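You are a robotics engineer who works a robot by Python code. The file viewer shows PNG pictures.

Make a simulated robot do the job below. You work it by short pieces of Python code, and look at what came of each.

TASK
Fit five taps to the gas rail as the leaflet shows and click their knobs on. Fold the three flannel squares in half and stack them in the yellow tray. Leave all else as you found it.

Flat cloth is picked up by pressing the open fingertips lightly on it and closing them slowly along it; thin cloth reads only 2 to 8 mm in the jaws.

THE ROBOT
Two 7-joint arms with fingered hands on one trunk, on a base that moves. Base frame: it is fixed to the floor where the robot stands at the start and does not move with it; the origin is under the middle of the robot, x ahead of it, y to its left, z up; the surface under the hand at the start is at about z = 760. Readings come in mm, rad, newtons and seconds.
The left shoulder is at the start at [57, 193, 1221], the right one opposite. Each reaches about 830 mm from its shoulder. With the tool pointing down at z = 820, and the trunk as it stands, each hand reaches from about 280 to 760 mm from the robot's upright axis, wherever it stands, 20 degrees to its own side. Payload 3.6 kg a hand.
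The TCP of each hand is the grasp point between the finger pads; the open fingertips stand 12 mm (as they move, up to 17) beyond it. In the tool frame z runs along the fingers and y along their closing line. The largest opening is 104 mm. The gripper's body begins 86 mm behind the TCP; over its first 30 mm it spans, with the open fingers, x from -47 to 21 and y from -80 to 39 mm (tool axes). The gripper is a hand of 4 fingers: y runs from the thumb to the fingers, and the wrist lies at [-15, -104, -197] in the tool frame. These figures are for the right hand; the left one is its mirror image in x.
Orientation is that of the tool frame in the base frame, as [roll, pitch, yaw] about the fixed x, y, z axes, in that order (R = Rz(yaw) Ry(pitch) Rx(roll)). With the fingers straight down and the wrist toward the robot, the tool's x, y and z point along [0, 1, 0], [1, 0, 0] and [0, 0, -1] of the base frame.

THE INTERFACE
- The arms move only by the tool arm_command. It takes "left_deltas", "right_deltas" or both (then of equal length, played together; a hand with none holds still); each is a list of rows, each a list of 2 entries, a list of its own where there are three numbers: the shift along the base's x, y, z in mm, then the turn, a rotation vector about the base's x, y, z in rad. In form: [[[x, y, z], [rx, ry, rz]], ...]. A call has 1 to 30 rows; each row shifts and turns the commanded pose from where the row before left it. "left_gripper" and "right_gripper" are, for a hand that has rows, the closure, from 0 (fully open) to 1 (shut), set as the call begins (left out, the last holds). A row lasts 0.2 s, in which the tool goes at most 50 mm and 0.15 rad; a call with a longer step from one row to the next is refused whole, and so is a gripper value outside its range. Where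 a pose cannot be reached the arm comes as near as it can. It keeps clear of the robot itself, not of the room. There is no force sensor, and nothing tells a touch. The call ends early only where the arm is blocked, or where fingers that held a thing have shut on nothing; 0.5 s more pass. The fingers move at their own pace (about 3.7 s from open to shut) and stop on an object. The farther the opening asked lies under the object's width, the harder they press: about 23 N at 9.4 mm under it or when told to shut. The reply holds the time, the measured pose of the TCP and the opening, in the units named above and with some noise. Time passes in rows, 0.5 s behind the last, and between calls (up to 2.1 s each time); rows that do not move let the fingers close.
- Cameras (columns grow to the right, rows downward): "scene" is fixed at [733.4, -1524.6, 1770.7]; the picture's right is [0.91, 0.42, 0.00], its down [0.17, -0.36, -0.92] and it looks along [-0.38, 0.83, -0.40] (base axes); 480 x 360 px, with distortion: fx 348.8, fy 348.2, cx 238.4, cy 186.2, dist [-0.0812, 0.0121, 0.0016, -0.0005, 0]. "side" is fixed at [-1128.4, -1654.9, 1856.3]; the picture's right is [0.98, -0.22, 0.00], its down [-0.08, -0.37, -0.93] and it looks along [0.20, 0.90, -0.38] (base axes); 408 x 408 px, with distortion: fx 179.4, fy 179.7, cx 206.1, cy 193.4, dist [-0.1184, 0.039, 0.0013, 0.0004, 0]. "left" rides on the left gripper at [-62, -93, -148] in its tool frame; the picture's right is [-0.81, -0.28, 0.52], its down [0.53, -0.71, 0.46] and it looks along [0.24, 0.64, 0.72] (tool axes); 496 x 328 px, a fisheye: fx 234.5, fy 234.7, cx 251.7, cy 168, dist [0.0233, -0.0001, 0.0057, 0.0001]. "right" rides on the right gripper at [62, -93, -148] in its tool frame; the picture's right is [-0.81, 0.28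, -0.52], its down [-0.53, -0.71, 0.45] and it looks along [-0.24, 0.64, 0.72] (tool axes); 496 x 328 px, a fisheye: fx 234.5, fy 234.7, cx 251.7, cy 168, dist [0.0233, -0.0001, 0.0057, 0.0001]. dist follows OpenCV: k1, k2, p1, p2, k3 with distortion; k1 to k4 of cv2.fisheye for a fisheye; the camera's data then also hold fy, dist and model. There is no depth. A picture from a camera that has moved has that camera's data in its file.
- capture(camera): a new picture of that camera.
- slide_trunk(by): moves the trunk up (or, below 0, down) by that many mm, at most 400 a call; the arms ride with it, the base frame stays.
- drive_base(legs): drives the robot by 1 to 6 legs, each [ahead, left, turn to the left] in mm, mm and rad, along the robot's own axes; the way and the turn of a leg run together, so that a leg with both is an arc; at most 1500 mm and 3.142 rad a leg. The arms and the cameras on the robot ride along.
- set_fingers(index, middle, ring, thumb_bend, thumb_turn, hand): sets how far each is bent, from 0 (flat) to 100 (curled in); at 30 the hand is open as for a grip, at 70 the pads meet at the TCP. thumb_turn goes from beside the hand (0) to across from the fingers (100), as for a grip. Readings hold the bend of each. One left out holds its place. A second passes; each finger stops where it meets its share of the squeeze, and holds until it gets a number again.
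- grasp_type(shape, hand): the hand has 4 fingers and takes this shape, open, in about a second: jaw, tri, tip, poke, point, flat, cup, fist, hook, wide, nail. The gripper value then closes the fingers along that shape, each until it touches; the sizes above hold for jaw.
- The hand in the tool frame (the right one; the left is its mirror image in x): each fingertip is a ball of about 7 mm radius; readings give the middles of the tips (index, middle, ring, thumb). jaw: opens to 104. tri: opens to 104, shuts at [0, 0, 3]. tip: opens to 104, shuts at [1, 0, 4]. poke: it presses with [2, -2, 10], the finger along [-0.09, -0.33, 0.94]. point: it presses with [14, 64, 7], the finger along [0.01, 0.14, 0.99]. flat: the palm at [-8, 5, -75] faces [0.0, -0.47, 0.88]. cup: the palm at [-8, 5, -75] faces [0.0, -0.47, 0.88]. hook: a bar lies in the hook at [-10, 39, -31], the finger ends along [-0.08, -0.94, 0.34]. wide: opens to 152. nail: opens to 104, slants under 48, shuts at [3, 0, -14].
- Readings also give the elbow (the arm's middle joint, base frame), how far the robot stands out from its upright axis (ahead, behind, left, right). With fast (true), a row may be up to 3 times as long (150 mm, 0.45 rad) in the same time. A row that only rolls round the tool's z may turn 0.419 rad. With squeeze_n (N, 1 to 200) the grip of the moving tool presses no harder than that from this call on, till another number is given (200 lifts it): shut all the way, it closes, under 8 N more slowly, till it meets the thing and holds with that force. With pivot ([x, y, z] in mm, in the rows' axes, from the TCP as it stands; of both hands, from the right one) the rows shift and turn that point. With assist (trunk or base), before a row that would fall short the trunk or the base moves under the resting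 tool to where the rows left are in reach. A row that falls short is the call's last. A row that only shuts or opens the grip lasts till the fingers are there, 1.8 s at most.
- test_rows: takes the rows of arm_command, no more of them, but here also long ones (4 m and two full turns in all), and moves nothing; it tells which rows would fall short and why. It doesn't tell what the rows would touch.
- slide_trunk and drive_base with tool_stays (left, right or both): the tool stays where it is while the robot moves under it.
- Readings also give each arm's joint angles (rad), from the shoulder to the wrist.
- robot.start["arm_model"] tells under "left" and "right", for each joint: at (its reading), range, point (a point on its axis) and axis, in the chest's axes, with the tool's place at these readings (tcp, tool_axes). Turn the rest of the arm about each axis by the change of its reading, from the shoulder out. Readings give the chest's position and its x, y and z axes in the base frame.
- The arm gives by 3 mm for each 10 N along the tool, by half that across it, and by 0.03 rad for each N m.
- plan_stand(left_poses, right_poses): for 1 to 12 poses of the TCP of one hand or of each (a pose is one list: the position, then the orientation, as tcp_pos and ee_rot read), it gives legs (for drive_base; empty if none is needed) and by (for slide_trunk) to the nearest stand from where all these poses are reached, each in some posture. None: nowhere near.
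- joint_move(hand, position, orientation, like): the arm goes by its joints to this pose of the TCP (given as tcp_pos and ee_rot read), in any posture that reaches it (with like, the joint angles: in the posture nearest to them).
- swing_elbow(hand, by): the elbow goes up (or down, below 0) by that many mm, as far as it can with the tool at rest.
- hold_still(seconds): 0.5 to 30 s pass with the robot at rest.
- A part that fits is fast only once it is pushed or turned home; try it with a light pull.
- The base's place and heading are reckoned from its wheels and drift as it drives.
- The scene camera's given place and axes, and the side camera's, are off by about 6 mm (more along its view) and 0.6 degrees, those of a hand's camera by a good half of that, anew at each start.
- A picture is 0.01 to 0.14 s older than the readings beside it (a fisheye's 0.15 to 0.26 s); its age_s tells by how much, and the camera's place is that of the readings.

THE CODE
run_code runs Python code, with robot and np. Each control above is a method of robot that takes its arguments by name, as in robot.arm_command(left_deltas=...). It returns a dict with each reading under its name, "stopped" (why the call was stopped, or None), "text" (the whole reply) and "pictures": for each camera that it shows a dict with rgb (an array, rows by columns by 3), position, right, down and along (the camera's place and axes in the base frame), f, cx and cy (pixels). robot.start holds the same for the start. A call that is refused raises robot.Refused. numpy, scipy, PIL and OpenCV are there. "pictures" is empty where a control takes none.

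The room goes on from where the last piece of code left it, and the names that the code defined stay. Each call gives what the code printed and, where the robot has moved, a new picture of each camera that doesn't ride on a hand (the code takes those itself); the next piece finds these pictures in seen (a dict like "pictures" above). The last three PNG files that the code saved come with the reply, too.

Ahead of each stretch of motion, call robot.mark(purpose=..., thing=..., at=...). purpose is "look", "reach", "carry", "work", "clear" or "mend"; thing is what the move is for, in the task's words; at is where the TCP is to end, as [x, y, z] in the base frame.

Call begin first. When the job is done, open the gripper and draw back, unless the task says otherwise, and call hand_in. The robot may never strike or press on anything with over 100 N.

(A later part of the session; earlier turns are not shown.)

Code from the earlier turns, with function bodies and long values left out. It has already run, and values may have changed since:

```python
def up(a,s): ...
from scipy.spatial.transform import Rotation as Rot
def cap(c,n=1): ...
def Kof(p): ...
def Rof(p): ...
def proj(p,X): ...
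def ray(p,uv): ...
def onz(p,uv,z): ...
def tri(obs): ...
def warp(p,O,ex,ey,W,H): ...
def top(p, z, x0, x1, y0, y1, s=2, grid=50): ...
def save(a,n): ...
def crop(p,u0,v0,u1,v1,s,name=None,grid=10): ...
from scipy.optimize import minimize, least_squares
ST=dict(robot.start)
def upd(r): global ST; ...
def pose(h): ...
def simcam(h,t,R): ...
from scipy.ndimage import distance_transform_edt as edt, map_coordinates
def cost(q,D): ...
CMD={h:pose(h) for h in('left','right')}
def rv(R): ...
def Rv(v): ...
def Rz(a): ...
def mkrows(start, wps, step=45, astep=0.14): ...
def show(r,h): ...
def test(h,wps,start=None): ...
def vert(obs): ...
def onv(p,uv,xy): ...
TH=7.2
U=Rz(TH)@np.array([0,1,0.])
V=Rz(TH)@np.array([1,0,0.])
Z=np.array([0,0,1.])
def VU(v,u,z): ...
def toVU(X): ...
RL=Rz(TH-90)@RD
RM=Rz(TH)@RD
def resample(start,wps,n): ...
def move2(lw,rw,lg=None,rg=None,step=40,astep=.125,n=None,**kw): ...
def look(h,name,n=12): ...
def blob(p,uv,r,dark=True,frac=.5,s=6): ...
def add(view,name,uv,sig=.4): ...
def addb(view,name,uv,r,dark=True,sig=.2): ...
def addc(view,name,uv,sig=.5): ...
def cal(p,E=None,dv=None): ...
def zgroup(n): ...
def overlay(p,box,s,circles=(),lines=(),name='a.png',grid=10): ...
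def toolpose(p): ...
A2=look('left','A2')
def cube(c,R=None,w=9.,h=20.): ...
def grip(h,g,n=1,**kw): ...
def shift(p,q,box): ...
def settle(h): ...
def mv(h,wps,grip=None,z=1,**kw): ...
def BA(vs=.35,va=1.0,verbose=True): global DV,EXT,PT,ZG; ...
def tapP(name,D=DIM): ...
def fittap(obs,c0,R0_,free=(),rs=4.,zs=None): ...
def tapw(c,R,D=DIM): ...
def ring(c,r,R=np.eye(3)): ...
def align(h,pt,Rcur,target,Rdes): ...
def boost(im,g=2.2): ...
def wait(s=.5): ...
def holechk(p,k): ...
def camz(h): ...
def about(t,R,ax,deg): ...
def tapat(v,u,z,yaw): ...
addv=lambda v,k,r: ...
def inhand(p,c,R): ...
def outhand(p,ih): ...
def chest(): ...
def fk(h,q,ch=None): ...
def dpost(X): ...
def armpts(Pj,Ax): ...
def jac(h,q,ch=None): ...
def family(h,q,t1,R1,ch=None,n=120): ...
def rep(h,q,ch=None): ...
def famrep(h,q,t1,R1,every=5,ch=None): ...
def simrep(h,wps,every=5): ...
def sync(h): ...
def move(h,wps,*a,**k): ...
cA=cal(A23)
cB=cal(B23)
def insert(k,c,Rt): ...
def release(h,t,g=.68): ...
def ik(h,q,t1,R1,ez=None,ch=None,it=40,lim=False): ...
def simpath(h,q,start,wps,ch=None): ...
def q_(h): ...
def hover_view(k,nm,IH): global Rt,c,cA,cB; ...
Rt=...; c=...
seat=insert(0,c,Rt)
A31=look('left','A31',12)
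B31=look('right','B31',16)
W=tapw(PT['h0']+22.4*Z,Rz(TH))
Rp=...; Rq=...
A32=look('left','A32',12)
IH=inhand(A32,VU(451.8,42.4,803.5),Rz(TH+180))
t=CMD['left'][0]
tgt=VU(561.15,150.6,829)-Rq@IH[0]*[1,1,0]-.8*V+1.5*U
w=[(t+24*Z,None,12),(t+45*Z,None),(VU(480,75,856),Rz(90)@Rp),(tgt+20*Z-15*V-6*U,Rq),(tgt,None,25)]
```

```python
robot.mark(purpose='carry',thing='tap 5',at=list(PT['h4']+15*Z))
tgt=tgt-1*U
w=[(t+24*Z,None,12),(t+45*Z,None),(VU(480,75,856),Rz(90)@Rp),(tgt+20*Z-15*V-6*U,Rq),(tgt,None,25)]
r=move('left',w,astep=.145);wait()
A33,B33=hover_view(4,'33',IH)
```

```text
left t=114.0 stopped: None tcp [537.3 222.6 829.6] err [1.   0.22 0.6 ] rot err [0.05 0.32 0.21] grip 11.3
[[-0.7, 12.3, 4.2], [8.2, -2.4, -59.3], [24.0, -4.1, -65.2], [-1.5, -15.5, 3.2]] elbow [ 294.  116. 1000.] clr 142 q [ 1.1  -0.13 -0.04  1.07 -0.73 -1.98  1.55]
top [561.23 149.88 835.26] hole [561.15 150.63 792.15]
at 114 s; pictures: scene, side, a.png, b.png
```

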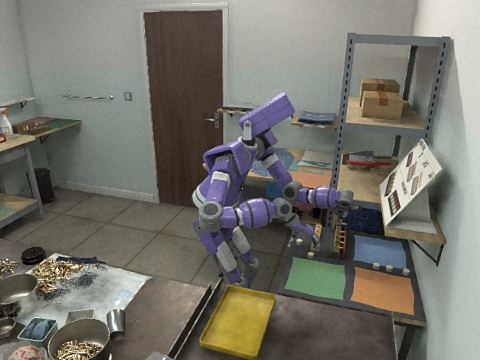

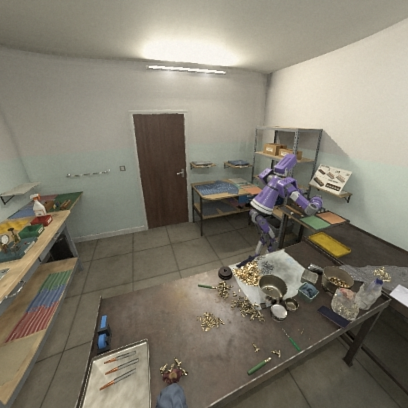

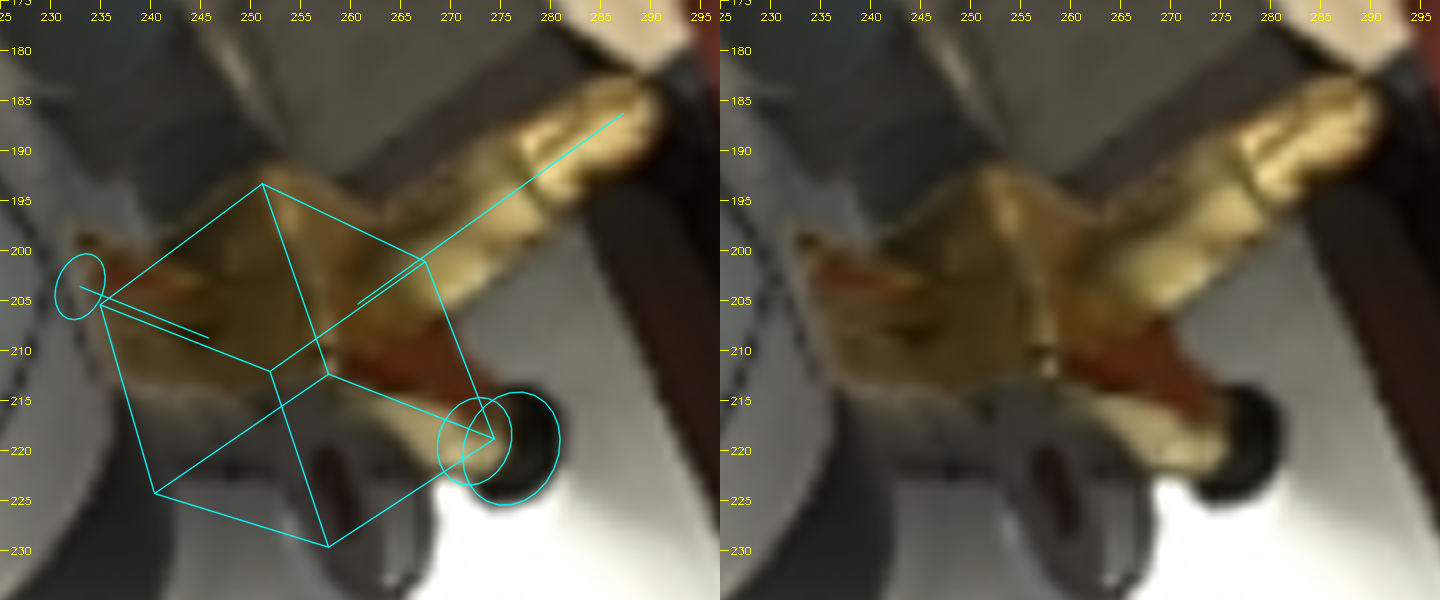

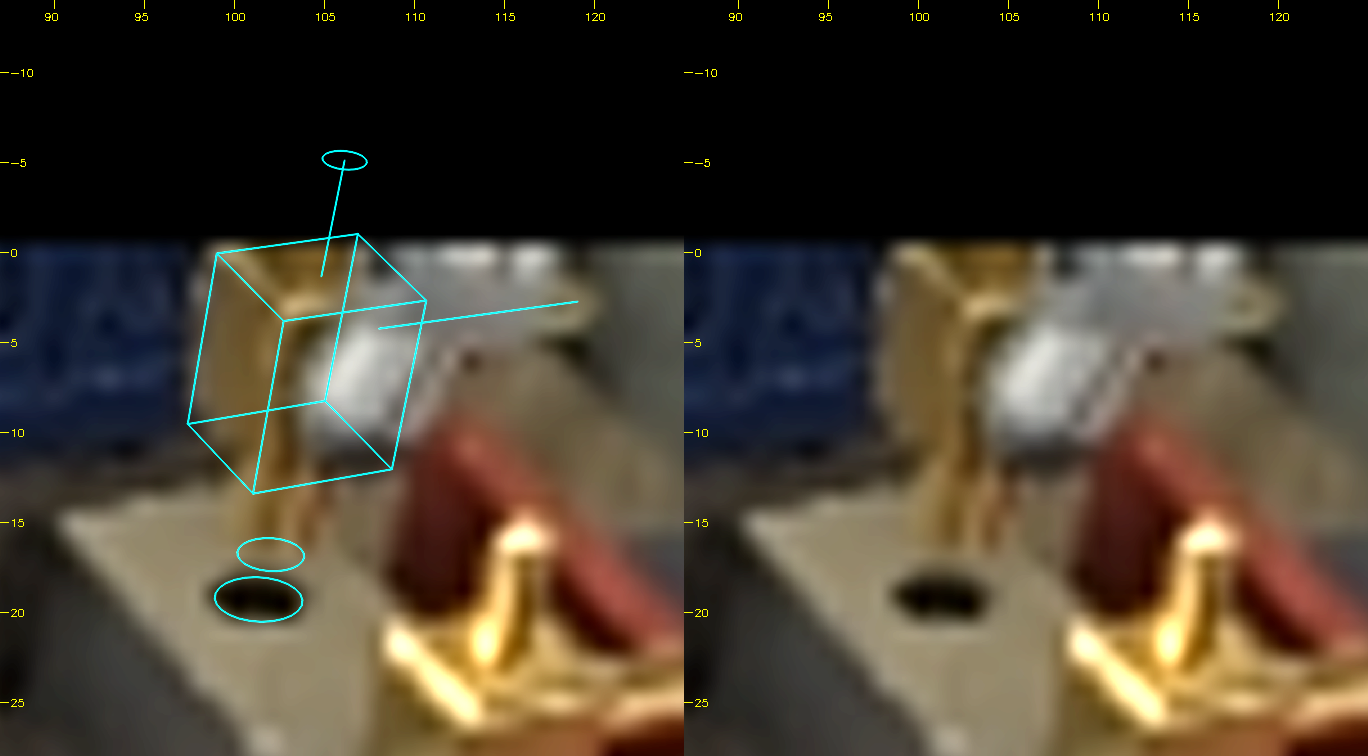

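```python
c,Rt,D=fittap([(cA,'st',(232.5,201.3)),(cA,'sb',(245.5,206.7)),(cA,'pp',(252,191.8)),(cA,'pm',(258.3,211.3)),(cA,'pmb',(275.5,218)),(cA,'noz',(288.3,185.7)),
 (cB,'mm',(103,3.1)),(cB,'peg',(102.1,16)),(cB,'noz',(119.4,2.7))],c,Rt,rs=2.)
seat=insert(4,c,Rt)
A34=look('left','A34',12);B34=look('right','B34',16);W=tapw(PT['h4']+22.4*Z,Rz(TH))
overlay(A34,(225,175,297,235),10,lines=W,name='a.png',grid=5);save(boost(overlay(B34,(85,0,190,100),9,lines=W,name=None,grid=5)),'b.png')
```

```text
res [ 0.6  0.2  0.6  0.4 -0.1 -0.1 -0.4 -0.3 -0.9 -0.1 -0.1 -0.1  0.   0.1  0.4  0.3  0.3 -0.2]
top [562.41 150.5  836.03] rot(vuz) [-0.72  0.13 -1.56] {} peg [562.32 149.87 799.54] sd [0.34 0.4  0.57 0.91 0.87 0.87]
entry err [ 0.95 -0.72  0.43]
left t=117.0 stopped: None tcp [536.1 221.8 806.4] err [ 1.14 -0.59  3.73] rot err [-0.27 -0.11  0.03] grip 11.3
at 117 s; pictures: scene, side, a.png, b.png
```

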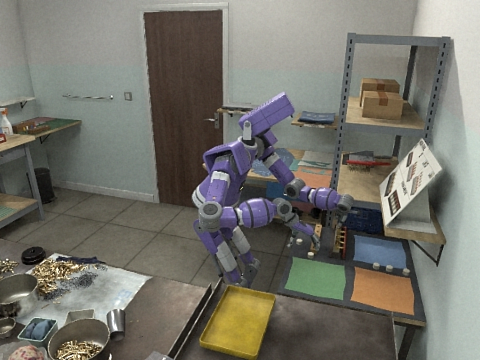

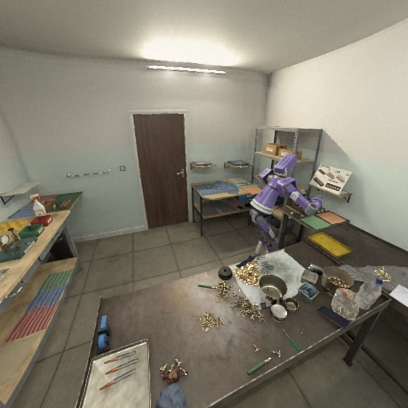

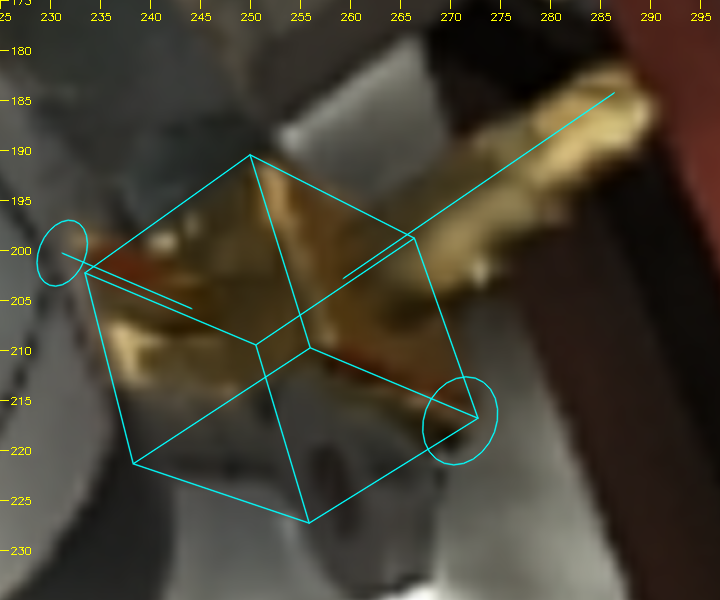

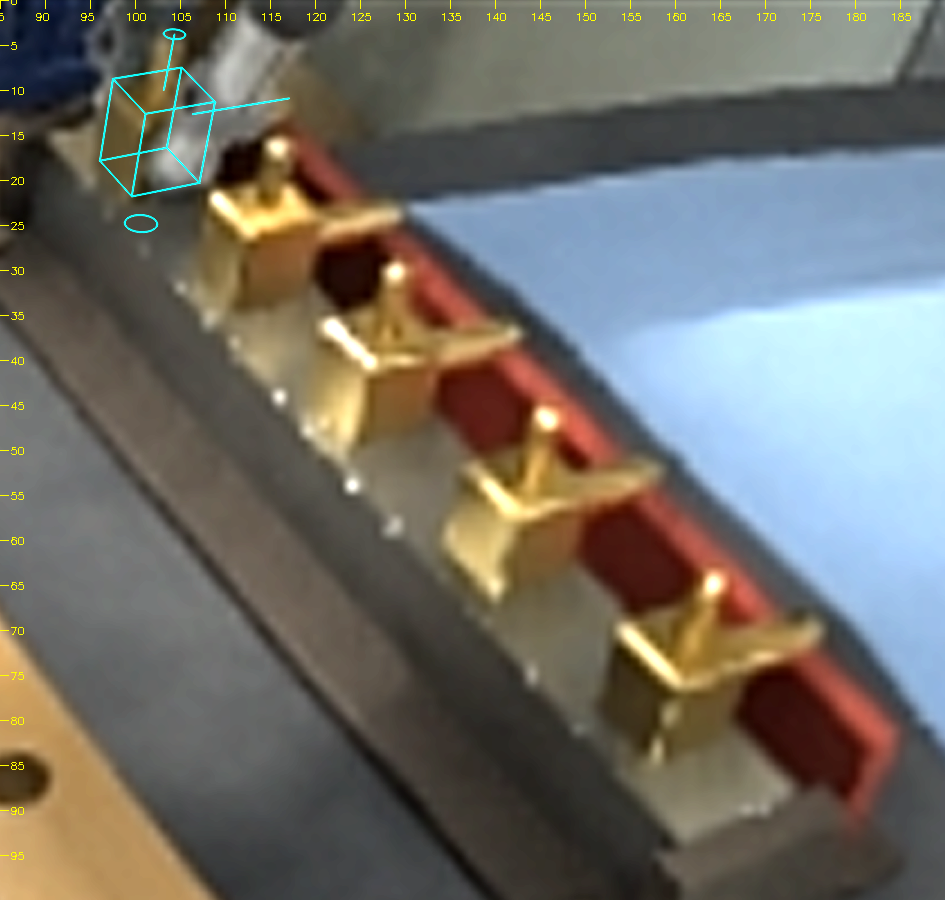

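```python
robot.mark(purpose='clear',thing='tap 5',at=list(seat+45*Z))
release('left',seat-.5*Z)
def P6(t,R): return list(map(float,np.r_[t,Rot.from_matrix(R).as_euler('xyz')]))
for k in range(5): print(k,toVU(PT['k%d'%k]))
rail=[P6(VU(562,u,825),RM) for u in(-65,-11,43)]
for nm,ps in [('k2',[P6(PT['k2'],RM)]),('k4',[P6(PT['k4'],RM)]),('k4+rail',[P6(PT['k4'],RM)]+rail),('k4 tilt',[P6(PT['k4'],Rv(-.3*U)@RM)]+rail)]:
    r=robot.plan_stand(right_poses=ps);print(nm,r['text'])
print(test('right',[(PT['k4']+60*Z,RM)]))
print(test('right',[(PT['k2']+60*Z,RM)]))
save(np.hstack([crop(cap('scene',12),150,170,330,330,4.5,None,20),crop(cap('side',12),215,170,360,299,720/129,None,20)[:720]]),'a.png')
crop(A2,280,0,495,327,3.2,'b.png',20)
```

```text
left t=118.5 stopped: None tcp [536.2 221.7 807.4] err [ 1.24 -0.69  0.73] rot err [-0.28  0.01  0.03] grip 33.7
[[-0.8, 24.2, 4.2], [7.8, -3.6, -47.8], [24.8, -6.3, -56.1], [0.0, -24.9, 3.0]]
0 [ 441.91 -124.99  777.98]
1 [369.26 -19.41 777.96]
2 [ 756.1  -118.19  777.98]
3 [ 816.9  -119.67  777.97]
4 [ 891.4  -125.38  777.97]
k2 legs: [[150.0, 0.0, 0.0]]
by: -100.0
k4 legs: [[225.0, 75.0, 0.0]]
by: -200.0
k4+rail legs: [[225.0, 0.0, 0.0], [0.0, 0.0, 0.524]]
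by: 0.0
k4 tilt legs: [[150.0, -75.0, 0.0], [0.0, 0.0, 0.262]]
by: -300.0
right hand would fall short: row 1 (row 1: the arm is stretched; short by 187.0 mm and 0.122 rad; no clear posture reaches the last pose from here; it does with the base 200.0 mm ahead and 0.0 to the left and the trunk moved by -150.0; with assist the robot looks for a place from which the rows are in reach)
right fingertips at the last pose, as now bent (base frame): [[956.0, 0.0, 835.0], [959.0, -16.0, 834.0], [962.0, -33.0, 838.0], [841.0, -20.0, 836.0]]
right hand would fall short: row 1 (row 1: the arm is stretched; short by 50.0 mm and 0.035 rad; the last pose is in reach with the trunk moved by -150.0 mm; with assist the robot looks for a place from which the rows are in reach)
right fingertips at the last pose, as now bent (base frame): [[821.0, -9.0, 835.0], [824.0, -26.0, 834.0], [826.0, -43.0, 838.0], [706.0, -30.0, 836.0]]
at 118 s; pictures: scene, side, a.png, b.png
```

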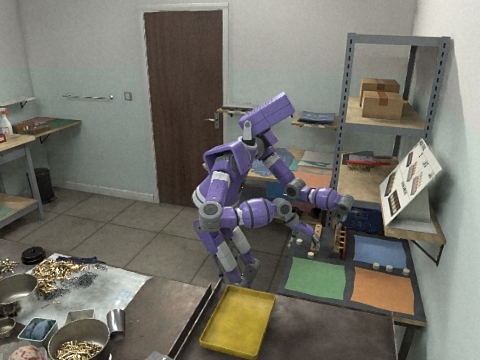

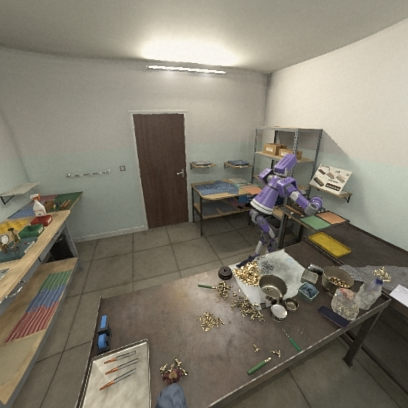

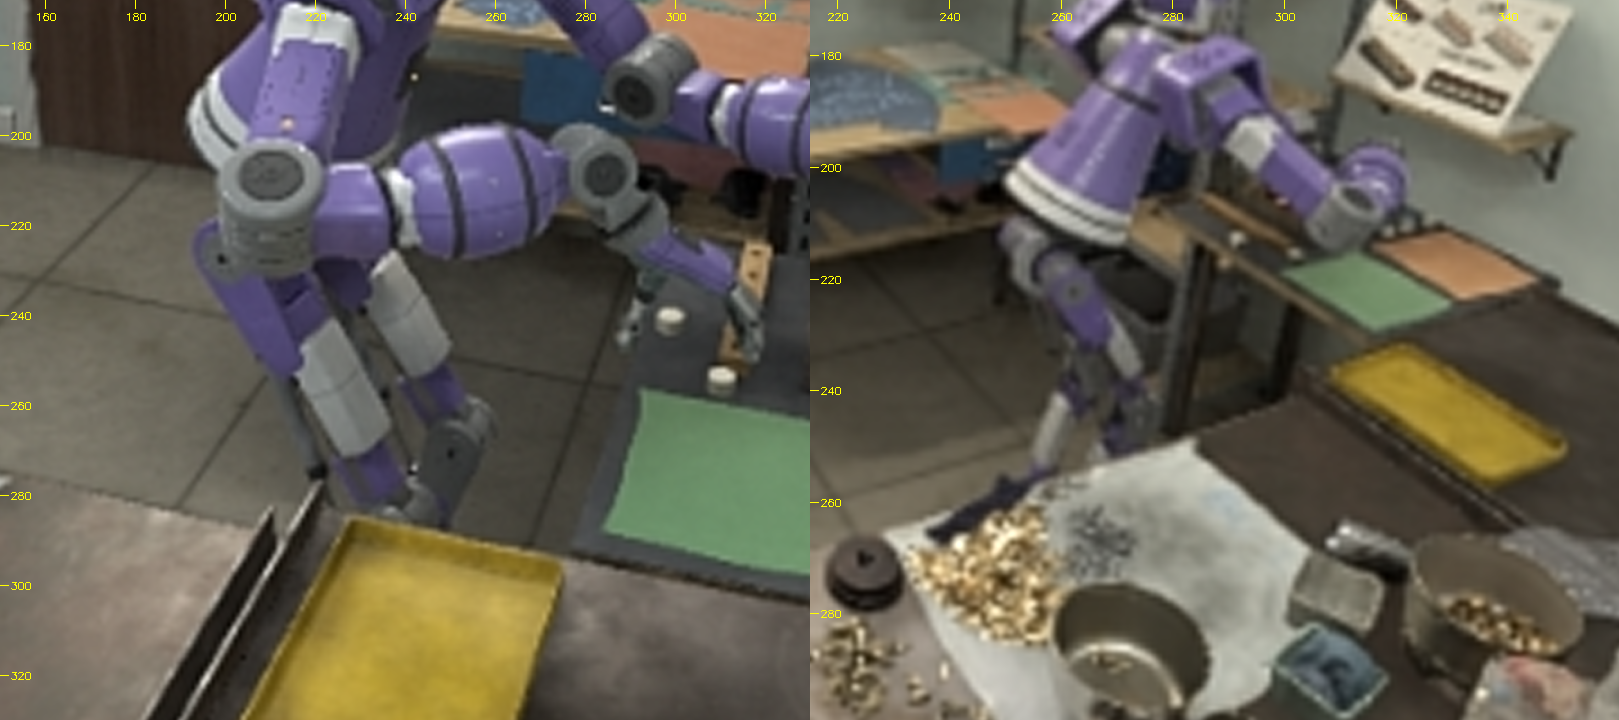

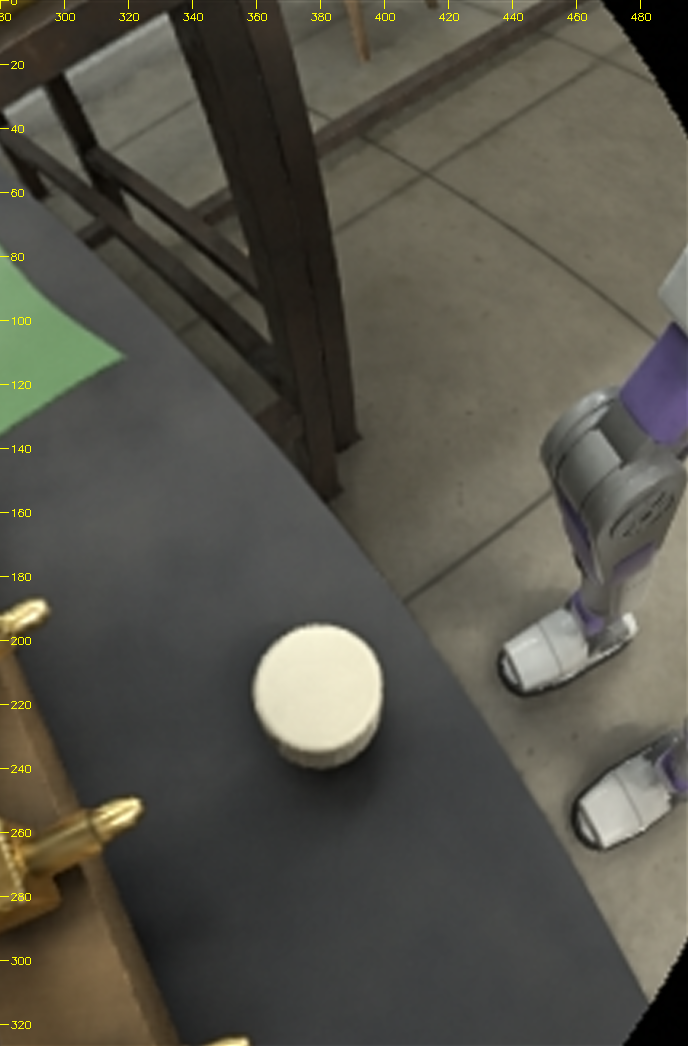

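```python
RK=Rz(30)@RM
k1=PT['k1']
w=[(seat+22*Z,None,13),(seat+40*Z-10*V-4*U,None),(VU(470,70,850),Rz(55)@RM),(VU(375,-15,825),RK)]
w2=[(VU(369.3,-19.4,775),RK),(VU(375,-15,815),RK),(VU(520,120,850),RK),(VU(561,150.6,850),RK),(VU(561,150.6,820),RK)]
o=np.array(simrep('left',w+w2));print(o.min(0),o.max(0));print(test('left',w+w2).split('\n')[0])
```

```text
min clr 106 at 53/54 end elbow [195. 174. 929.] clr 106 q [ 0.69  0.02 -0.1   1.71 -0.37 -1.49  0.68]
[ 0.25 -0.28 -0.61  1.02 -0.94 -1.99  0.65] [ 1.1   0.02  0.09  2.03 -0.37 -1.49  1.65]
every row is in reach
at 118 s; pictures: scene, side
```

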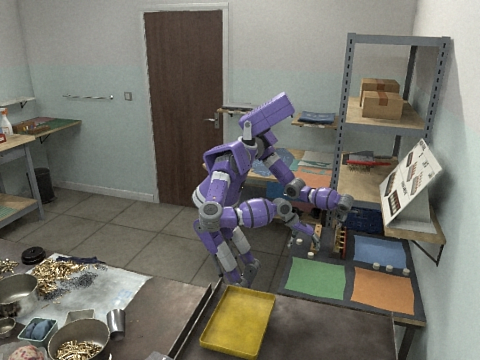

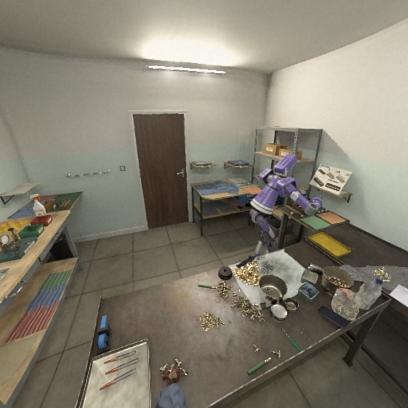

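```python
robot.mark(purpose='reach',thing='knob 1',at=list(VU(369.3,-19.4,775)))
w[-1]=(VU(369.3,-19.4,815),RK)
r=move('left',w,grip=.55);print(rep('left',q_('left')))
r=upd(robot.grasp_type(shape='tri',hand='left'));print(ST['time'],ST['left_fingertips'])
A35=look('left','A35',16);B35=look('right','B35',24)
KR=13.6
def knobw(c,R=np.eye(3),r=KR,h=17.): return [ring(c,r,R),ring(c-R@Z*h,r,R)]
overlay(A35,(225,175,315,255),10,lines=knobw(k1),name='a.png',grid=5)
crop(A35,0,0,495,327,2.5,'b.png',20)
W=sum([tapw(PT['h%d'%k]+22.4*Z,Rz(TH))[6:10:3]+tapw(PT['h%d'%k]+22.4*Z,Rz(TH))[7:8] for k in range(5)],[])
save(boost(overlay(B35,(85,0,190,100),9,lines=W,name=None,grid=5)),'c.png')
```

```text
left t=121.4 stopped: None tcp [368.7  26.2 815.8] err [-0.12 -0.84  0.8 ] rot err [ 0.01 -0.02 -0.18] grip 44.7
elbow [114. 161. 909.] clr 333 q [ 0.46  0.01 -0.81  2.01 -0.64 -1.89  1.21]
122.3 [[-8.5, 56.3, 2.5], [9.7, 53.9, 4.0], [24.8, -6.3, -56.1], [0.3, -59.1, 1.2]]
at 126 s; pictures: scene, side, a.png, b.png, c.png
```

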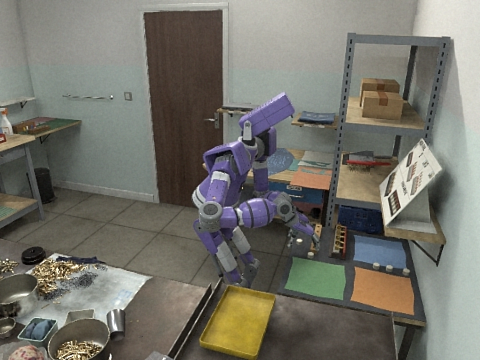

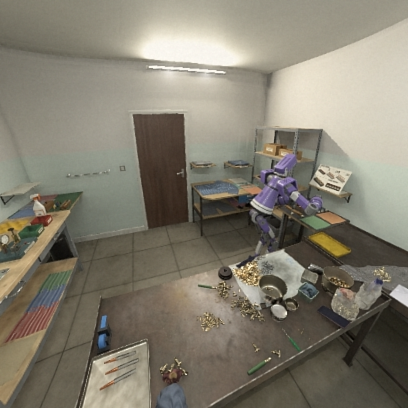

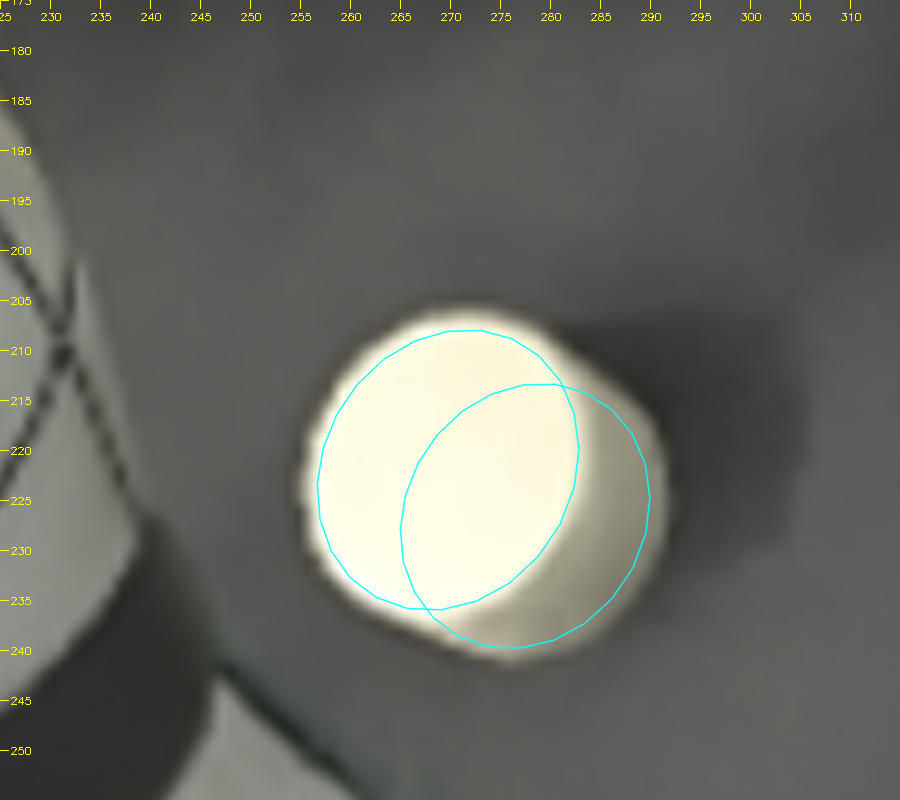

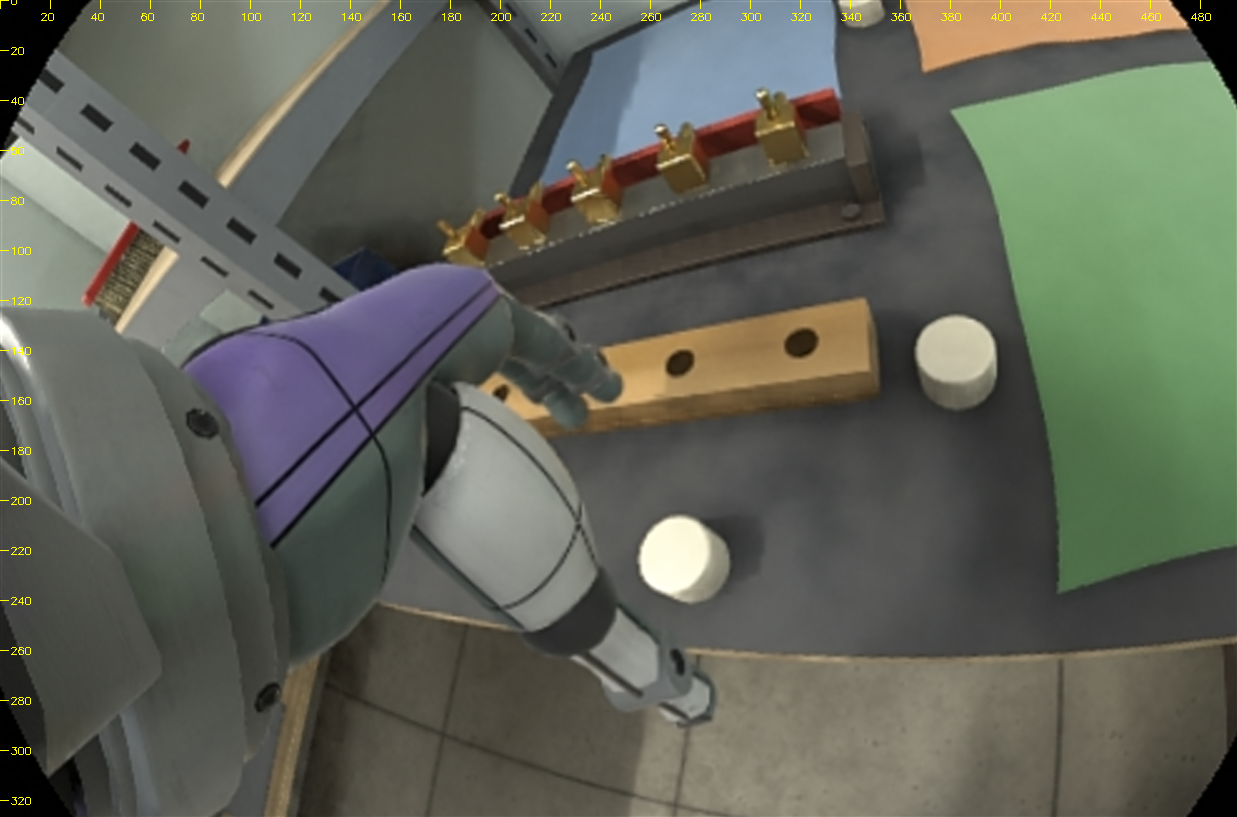

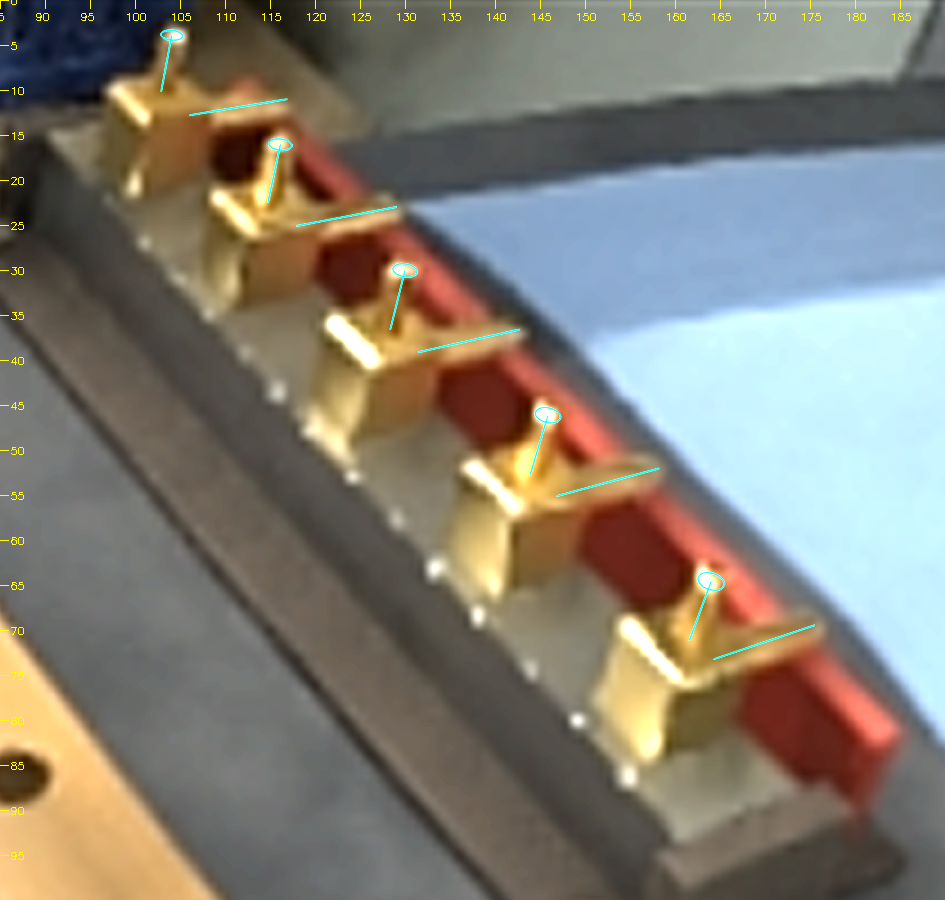

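```python
KR=15.
r=move('left',[(VU(369.3,-18.6,790),RK,8),(VU(369.3,-18.6,774.5),RK,5)],grip=.58)
grip('left',1.0);wait()
A36=look('left','A36',16);print(ST['left_fingertips'],ST['left_grip_width'])
overlay(A36,(215,170,305,250),10,lines=knobw(k1),name='a.png',grid=5)
```

```text
left t=130.2 stopped: None tcp [369.5  27.1 775.4] err [ 0.78 -0.73  0.9 ] rot err [-0.22  0.09 -0.12] grip 44.1
left t=132.1 stopped: None tcp [369.4  27.1 775.5] err [ 0.68 -0.73  1.  ] rot err [-0.22  0.09 -0.12] grip 21.3
[[-9.0, 17.9, 3.9], [9.2, 19.3, 3.5], [24.7, -7.7, -60.6], [-1.5, -18.2, 2.6]]
[[-9.0, 17.9, 3.9], [9.2, 19.3, 3.5], [24.8, -5.7, -64.1], [-1.5, -18.2, 2.6]] 21.0
at 133 s; pictures: scene, side, a.png
```

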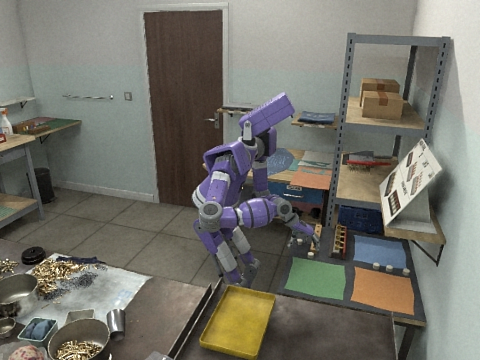

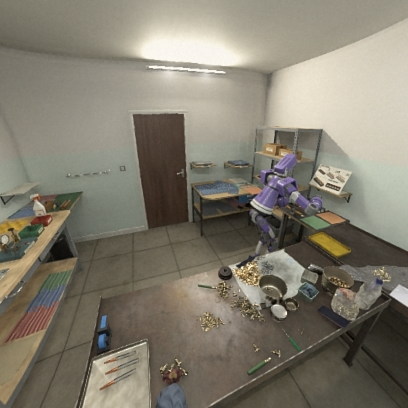

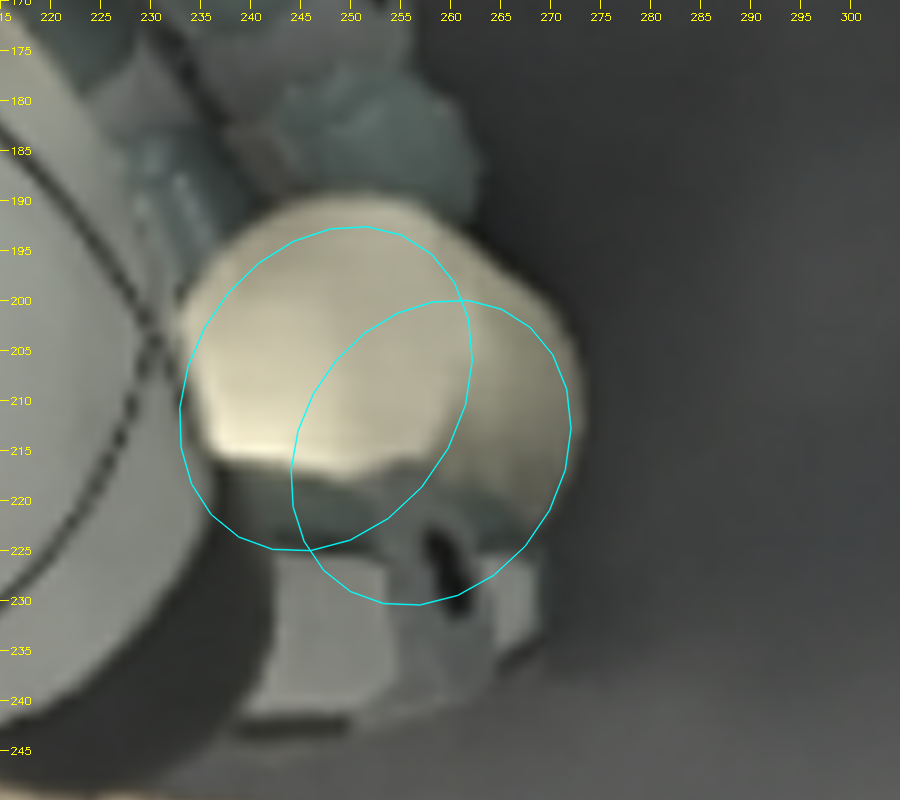

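```python
robot.mark(purpose='carry',thing='knob 1',at=list(VU(561.2,150.6,835)))
IK=inhand(A36,k1+RK@np.array([0,1.5,0]),np.eye(3));print(IK[0])
t=CMD['left'][0];tgt=VU(561.2,150.6,850)-RK@IK[0]*[1,1,0]-.6*V+1.2*U
r=move('left',[(t+14*Z,None,14),(t+45*Z+15*V+10*U,None),(tgt-35*V-25*U+5*Z,None),(tgt,None,25)]);wait()
A37=look('left','A37',16);B37=look('right','B37',24);print(ST['left_fingertips'],rep('left',q_('left')))
def knobw(c,R=np.eye(3),r=15.,h=17.): return [ring(c,r,R),ring(c-R@Z*h,r,R)]
c,Rt=outhand(A37,IK);print(toVU(c))
TW=lambda k:[x for i,x in enumerate(tapw(PT['h%d'%k]+22.4*Z,Rz(TH))) if i in(0,6,7,9)]
save(np.hstack([overlay(A37,(225,175,305,250),9,lines=knobw(c,Rt)+TW(4),name=None,grid=5),crop(A37,225,175,305,250,9,None,5)]),'a.png')
save(boost(overlay(B37,(80,0,135,40),18,lines=knobw(c,Rt)+TW(4),name=None,grid=5)),'b.png')
overlay(A37,(0,0,495,327),2.5,lines=sum([TW(k) for k in range(5)],[]),name='c.png',grid=20)
```

```text
[ 1.05  1.16 -3.01]
left t=135.0 stopped: None tcp [537.7 219.3 851.1] err [ 0.84 -0.03  1.1 ] rot err [-0.22  0.09 -0.12] grip 20.9
[[-9.0, 17.9, 3.9], [9.2, 19.3, 3.5], [25.5, -5.0, -66.1], [-0.2, -18.5, 2.9]] elbow [223. 237. 946.] clr 101 q [ 0.77  0.26 -0.32  1.77 -0.16 -1.65  0.9 ]
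[561.48 150.43 853.46]
at 136 s; pictures: scene, side, a.png, b.png, c.png
```

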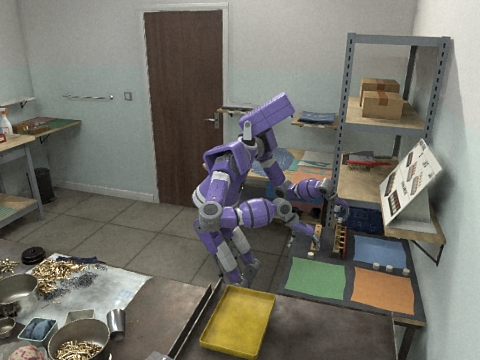

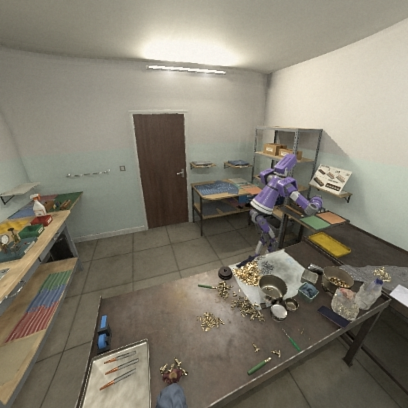

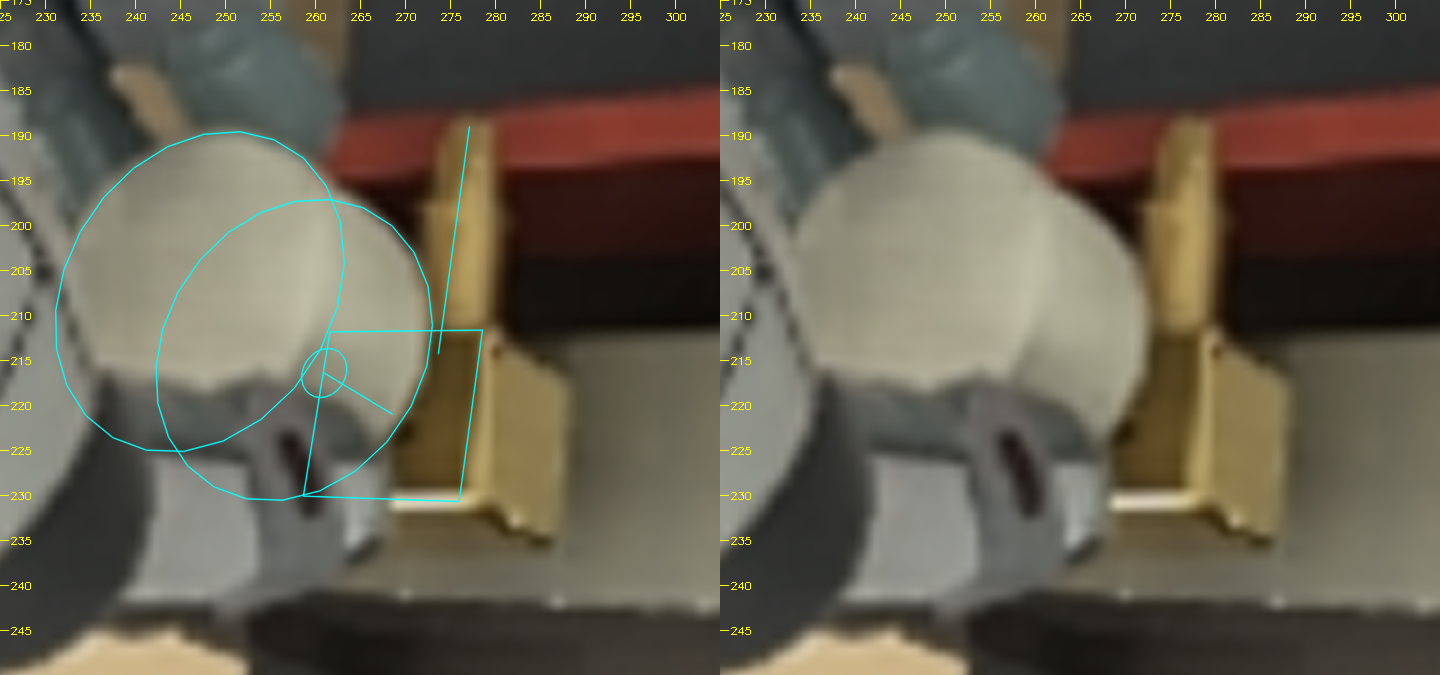

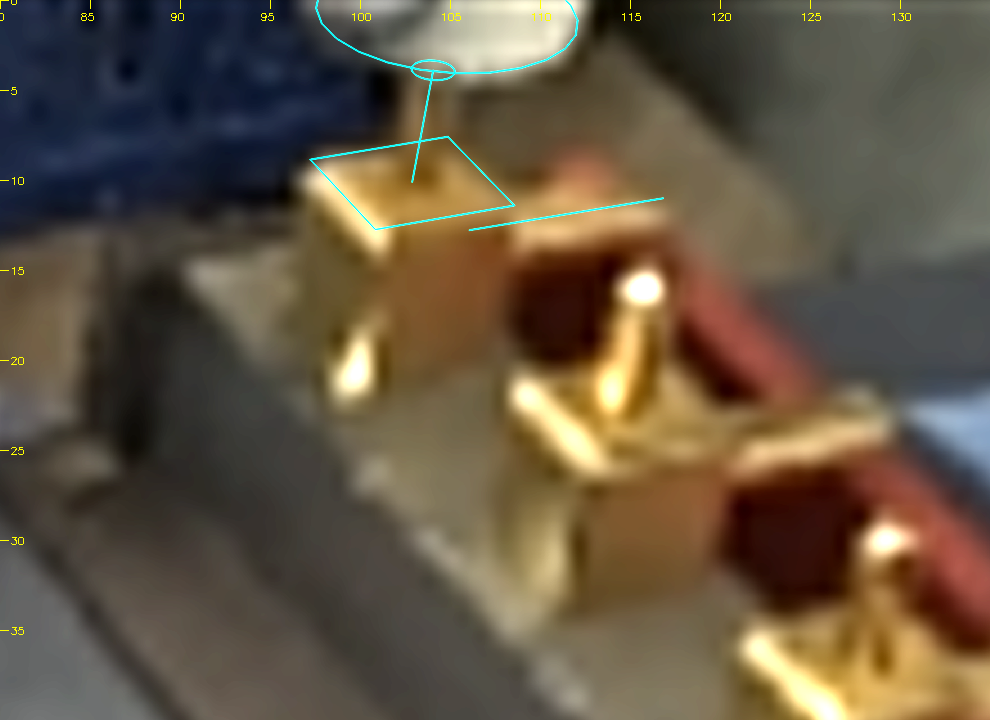

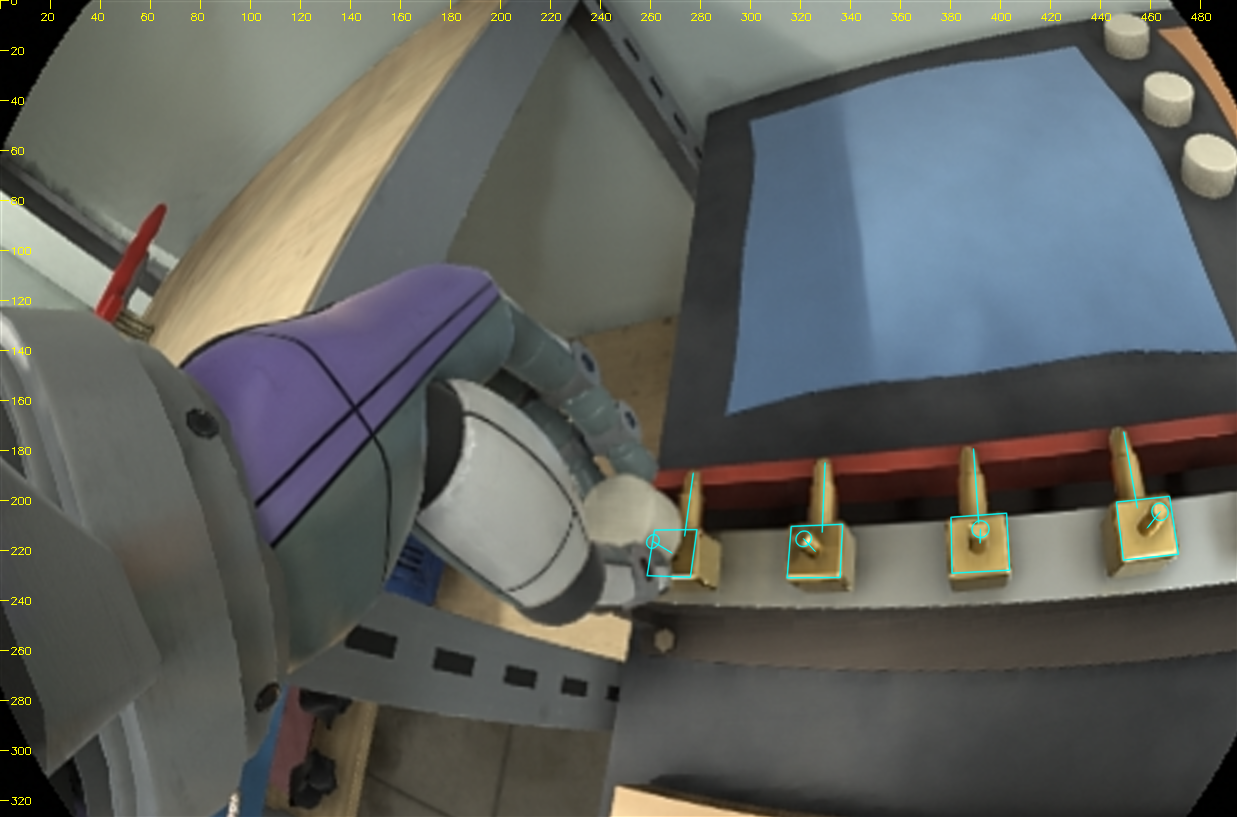

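```python
from scipy.spatial import ConvexHull
def hull(cam,c,R,r,h):
    th=np.linspace(0,2*np.pi,72,endpoint=False);o=(R@np.array([r*np.cos(th),r*np.sin(th),0*th])).T
    uv=proj(cam,np.r_[c+o,c+o-R@Z*h]);return uv[ConvexHull(uv).vertices]
def sdist(H,P):
    a=H;b=np.roll(H,-1,0);d=b-a;n=np.c_[d[:,1],-d[:,0]];n/=np.linalg.norm(n,axis=1)[:,None]+1e-9
    return ((P[:,None]-a[None])*n[None]).sum(2).max(1)
def edges(p,H,ok,rng=3.):
    im=(p['rgb'].astype(np.float32)/255)**2.2;a=H;b=np.roll(H,-1,0);L=np.linalg.norm(b-a,axis=1);S=np.r_[0,np.cumsum(L)];out=[]
    for s in np.arange(0,S[-1],1.5):
        i=np.searchsorted(S,s,'right')-1;x=a[i]+(b[i]-a[i])*(s-S[i])/L[i];d=(b[i]-a[i])/L[i];n=np.array([d[1],-d[0]])
        if not ok(x):continue
        ts=np.arange(-rng,rng+.01,.1);pts=x+np.outer(ts,n)
        v=np.array([map_coordinates(im[...,k]**(1/2.2),[pts[:,1],pts[:,0]],order=3,prefilter=False) for k in range(3)]).T
        g=np.linalg.norm(np.gradient(v,axis=0),axis=1);j=g.argmax()
        if 2<j<len(ts)-3 and g[j]>.003: out.append(pts[j])
    return np.array(out)
def fitknob(p,c0,R0_,ok,free=False,zs=.5,rs=1.5,cam=None):
    cam=cam or cal(p);c,R,r,h=c0,R0_,KR,KH
    for it in range(2):
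        E=edges(p,hull(cam,c,R,r,h),ok,3 if it==0 else 1.8)
        def un(x): return x[:3],Rv(np.radians([x[3],x[4],0]))@R0_,(x[5] if free else KR),(x[6] if free else KH)
        def res(x): return np.r_[sdist(hull(cam,*un(x)),E)/.5,(x[2]-c0[2])/zs,x[3:5]/rs,(x[5]-KR)/2,(x[6]-KH)/2]
        s=least_squares(res,np.r_[c,0,0,KR,KH],loss='soft_l1',diff_step=None,x_scale=1);c,R,r,h=un(s.x)
    print('knob top',toVU(c),'bottom',toVU(c-R@Z*h),'tilt',toVU([*s.x[3:5],0]),'r,h',round(r,2),round(h,2),'n',len(E),'rms',(np.sqrt((s.fun[:len(E)]**2).mean())*.5).round(2))
    return c,R,r,h
KR=15.;KH=17.
_=fitknob(A35,k1,np.eye(3),lambda x:True,True,.1,.01);KR,KH=_[2:]
okh=lambda x:(x[0]>235.5 and x[1]<214) or (x[0]>268.5 and x[1]<222)
c36,R36,_,_=fitknob(A36,k1+RK@np.array([0,1.5,0]),np.eye(3),okh,zs=.2,rs=.5)
IK=inhand(A36,c36,R36);c,Rt=outhand(A37,IK)
c,Rt,_,_=fitknob(A37,c,Rt,okh,zs=.4,rs=1.5)
```

```text
knob top [369.62 -19.42 777.96] bottom [369.62 -19.42 759.83] tilt [-0. -0.  0.] r,h 14.86 18.13 n 74 rms 0.14
knob top [371.06 -18.37 777.94] bottom [371.11 -18.37 759.81] tilt [-0.   -0.16  0.  ] r,h 14.86 18.13 n 43 rms 0.24
knob top [561.57 151.23 853.38] bottom [561.92 151.35 835.25] tilt [ 0.39 -0.94  0.  ] r,h 14.86 18.13 n 42 rms 0.26
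at 136 s; pictures: none, as the robot has not moved
```

```python
sp=PT['h4']+37*Z-.3*U
bot=c-Rt@Z*KH
t1,R1=align('left',bot,Rt,sp+2*Z,Rv(-.5*rv(Rt))@Rt);e0=toolpose(A37)[0]-A37['cmd'][0]
robot.mark(purpose='work',thing='knob 1',at=list(t1-16*Z))
def zerr(h='left'): return toVU(camz(h)-CMD[h][0]-e0)
r=move('left',[(t1,R1,2.5),(t1-6*Z,None,2)],quiet=True);print(-4,zerr())
if zerr()[2]<1.5:
  for d in (11,15,19,23):
    r=move('left',[(t1-d*Z,None,2.5)],quiet=True);e=zerr();print(2-d,e,'depth',d-2-e[2])
A38=look('left','A38',12);B38=look('right','B38',24)
crop(A38,225,175,305,250,9,'a.png',5);save(boost(overlay(B38,(80,0,135,40),18,lines=TW(4),name=None,grid=5),1.7),'b.png')
```

```text
-4 [ 0.15  0.06 -0.32]
-9 [ 0.3   0.16 -0.32] depth 9.315004164325046
-13 [ 0.49 -0.12  2.41] depth 10.58865240891987
-17 [1.21 0.15 4.66] depth 12.344564228623426
-21 [ 0.94 -0.07  7.83] depth 13.174724449416544
at 140 s; pictures: scene, side, a.png, b.png
```

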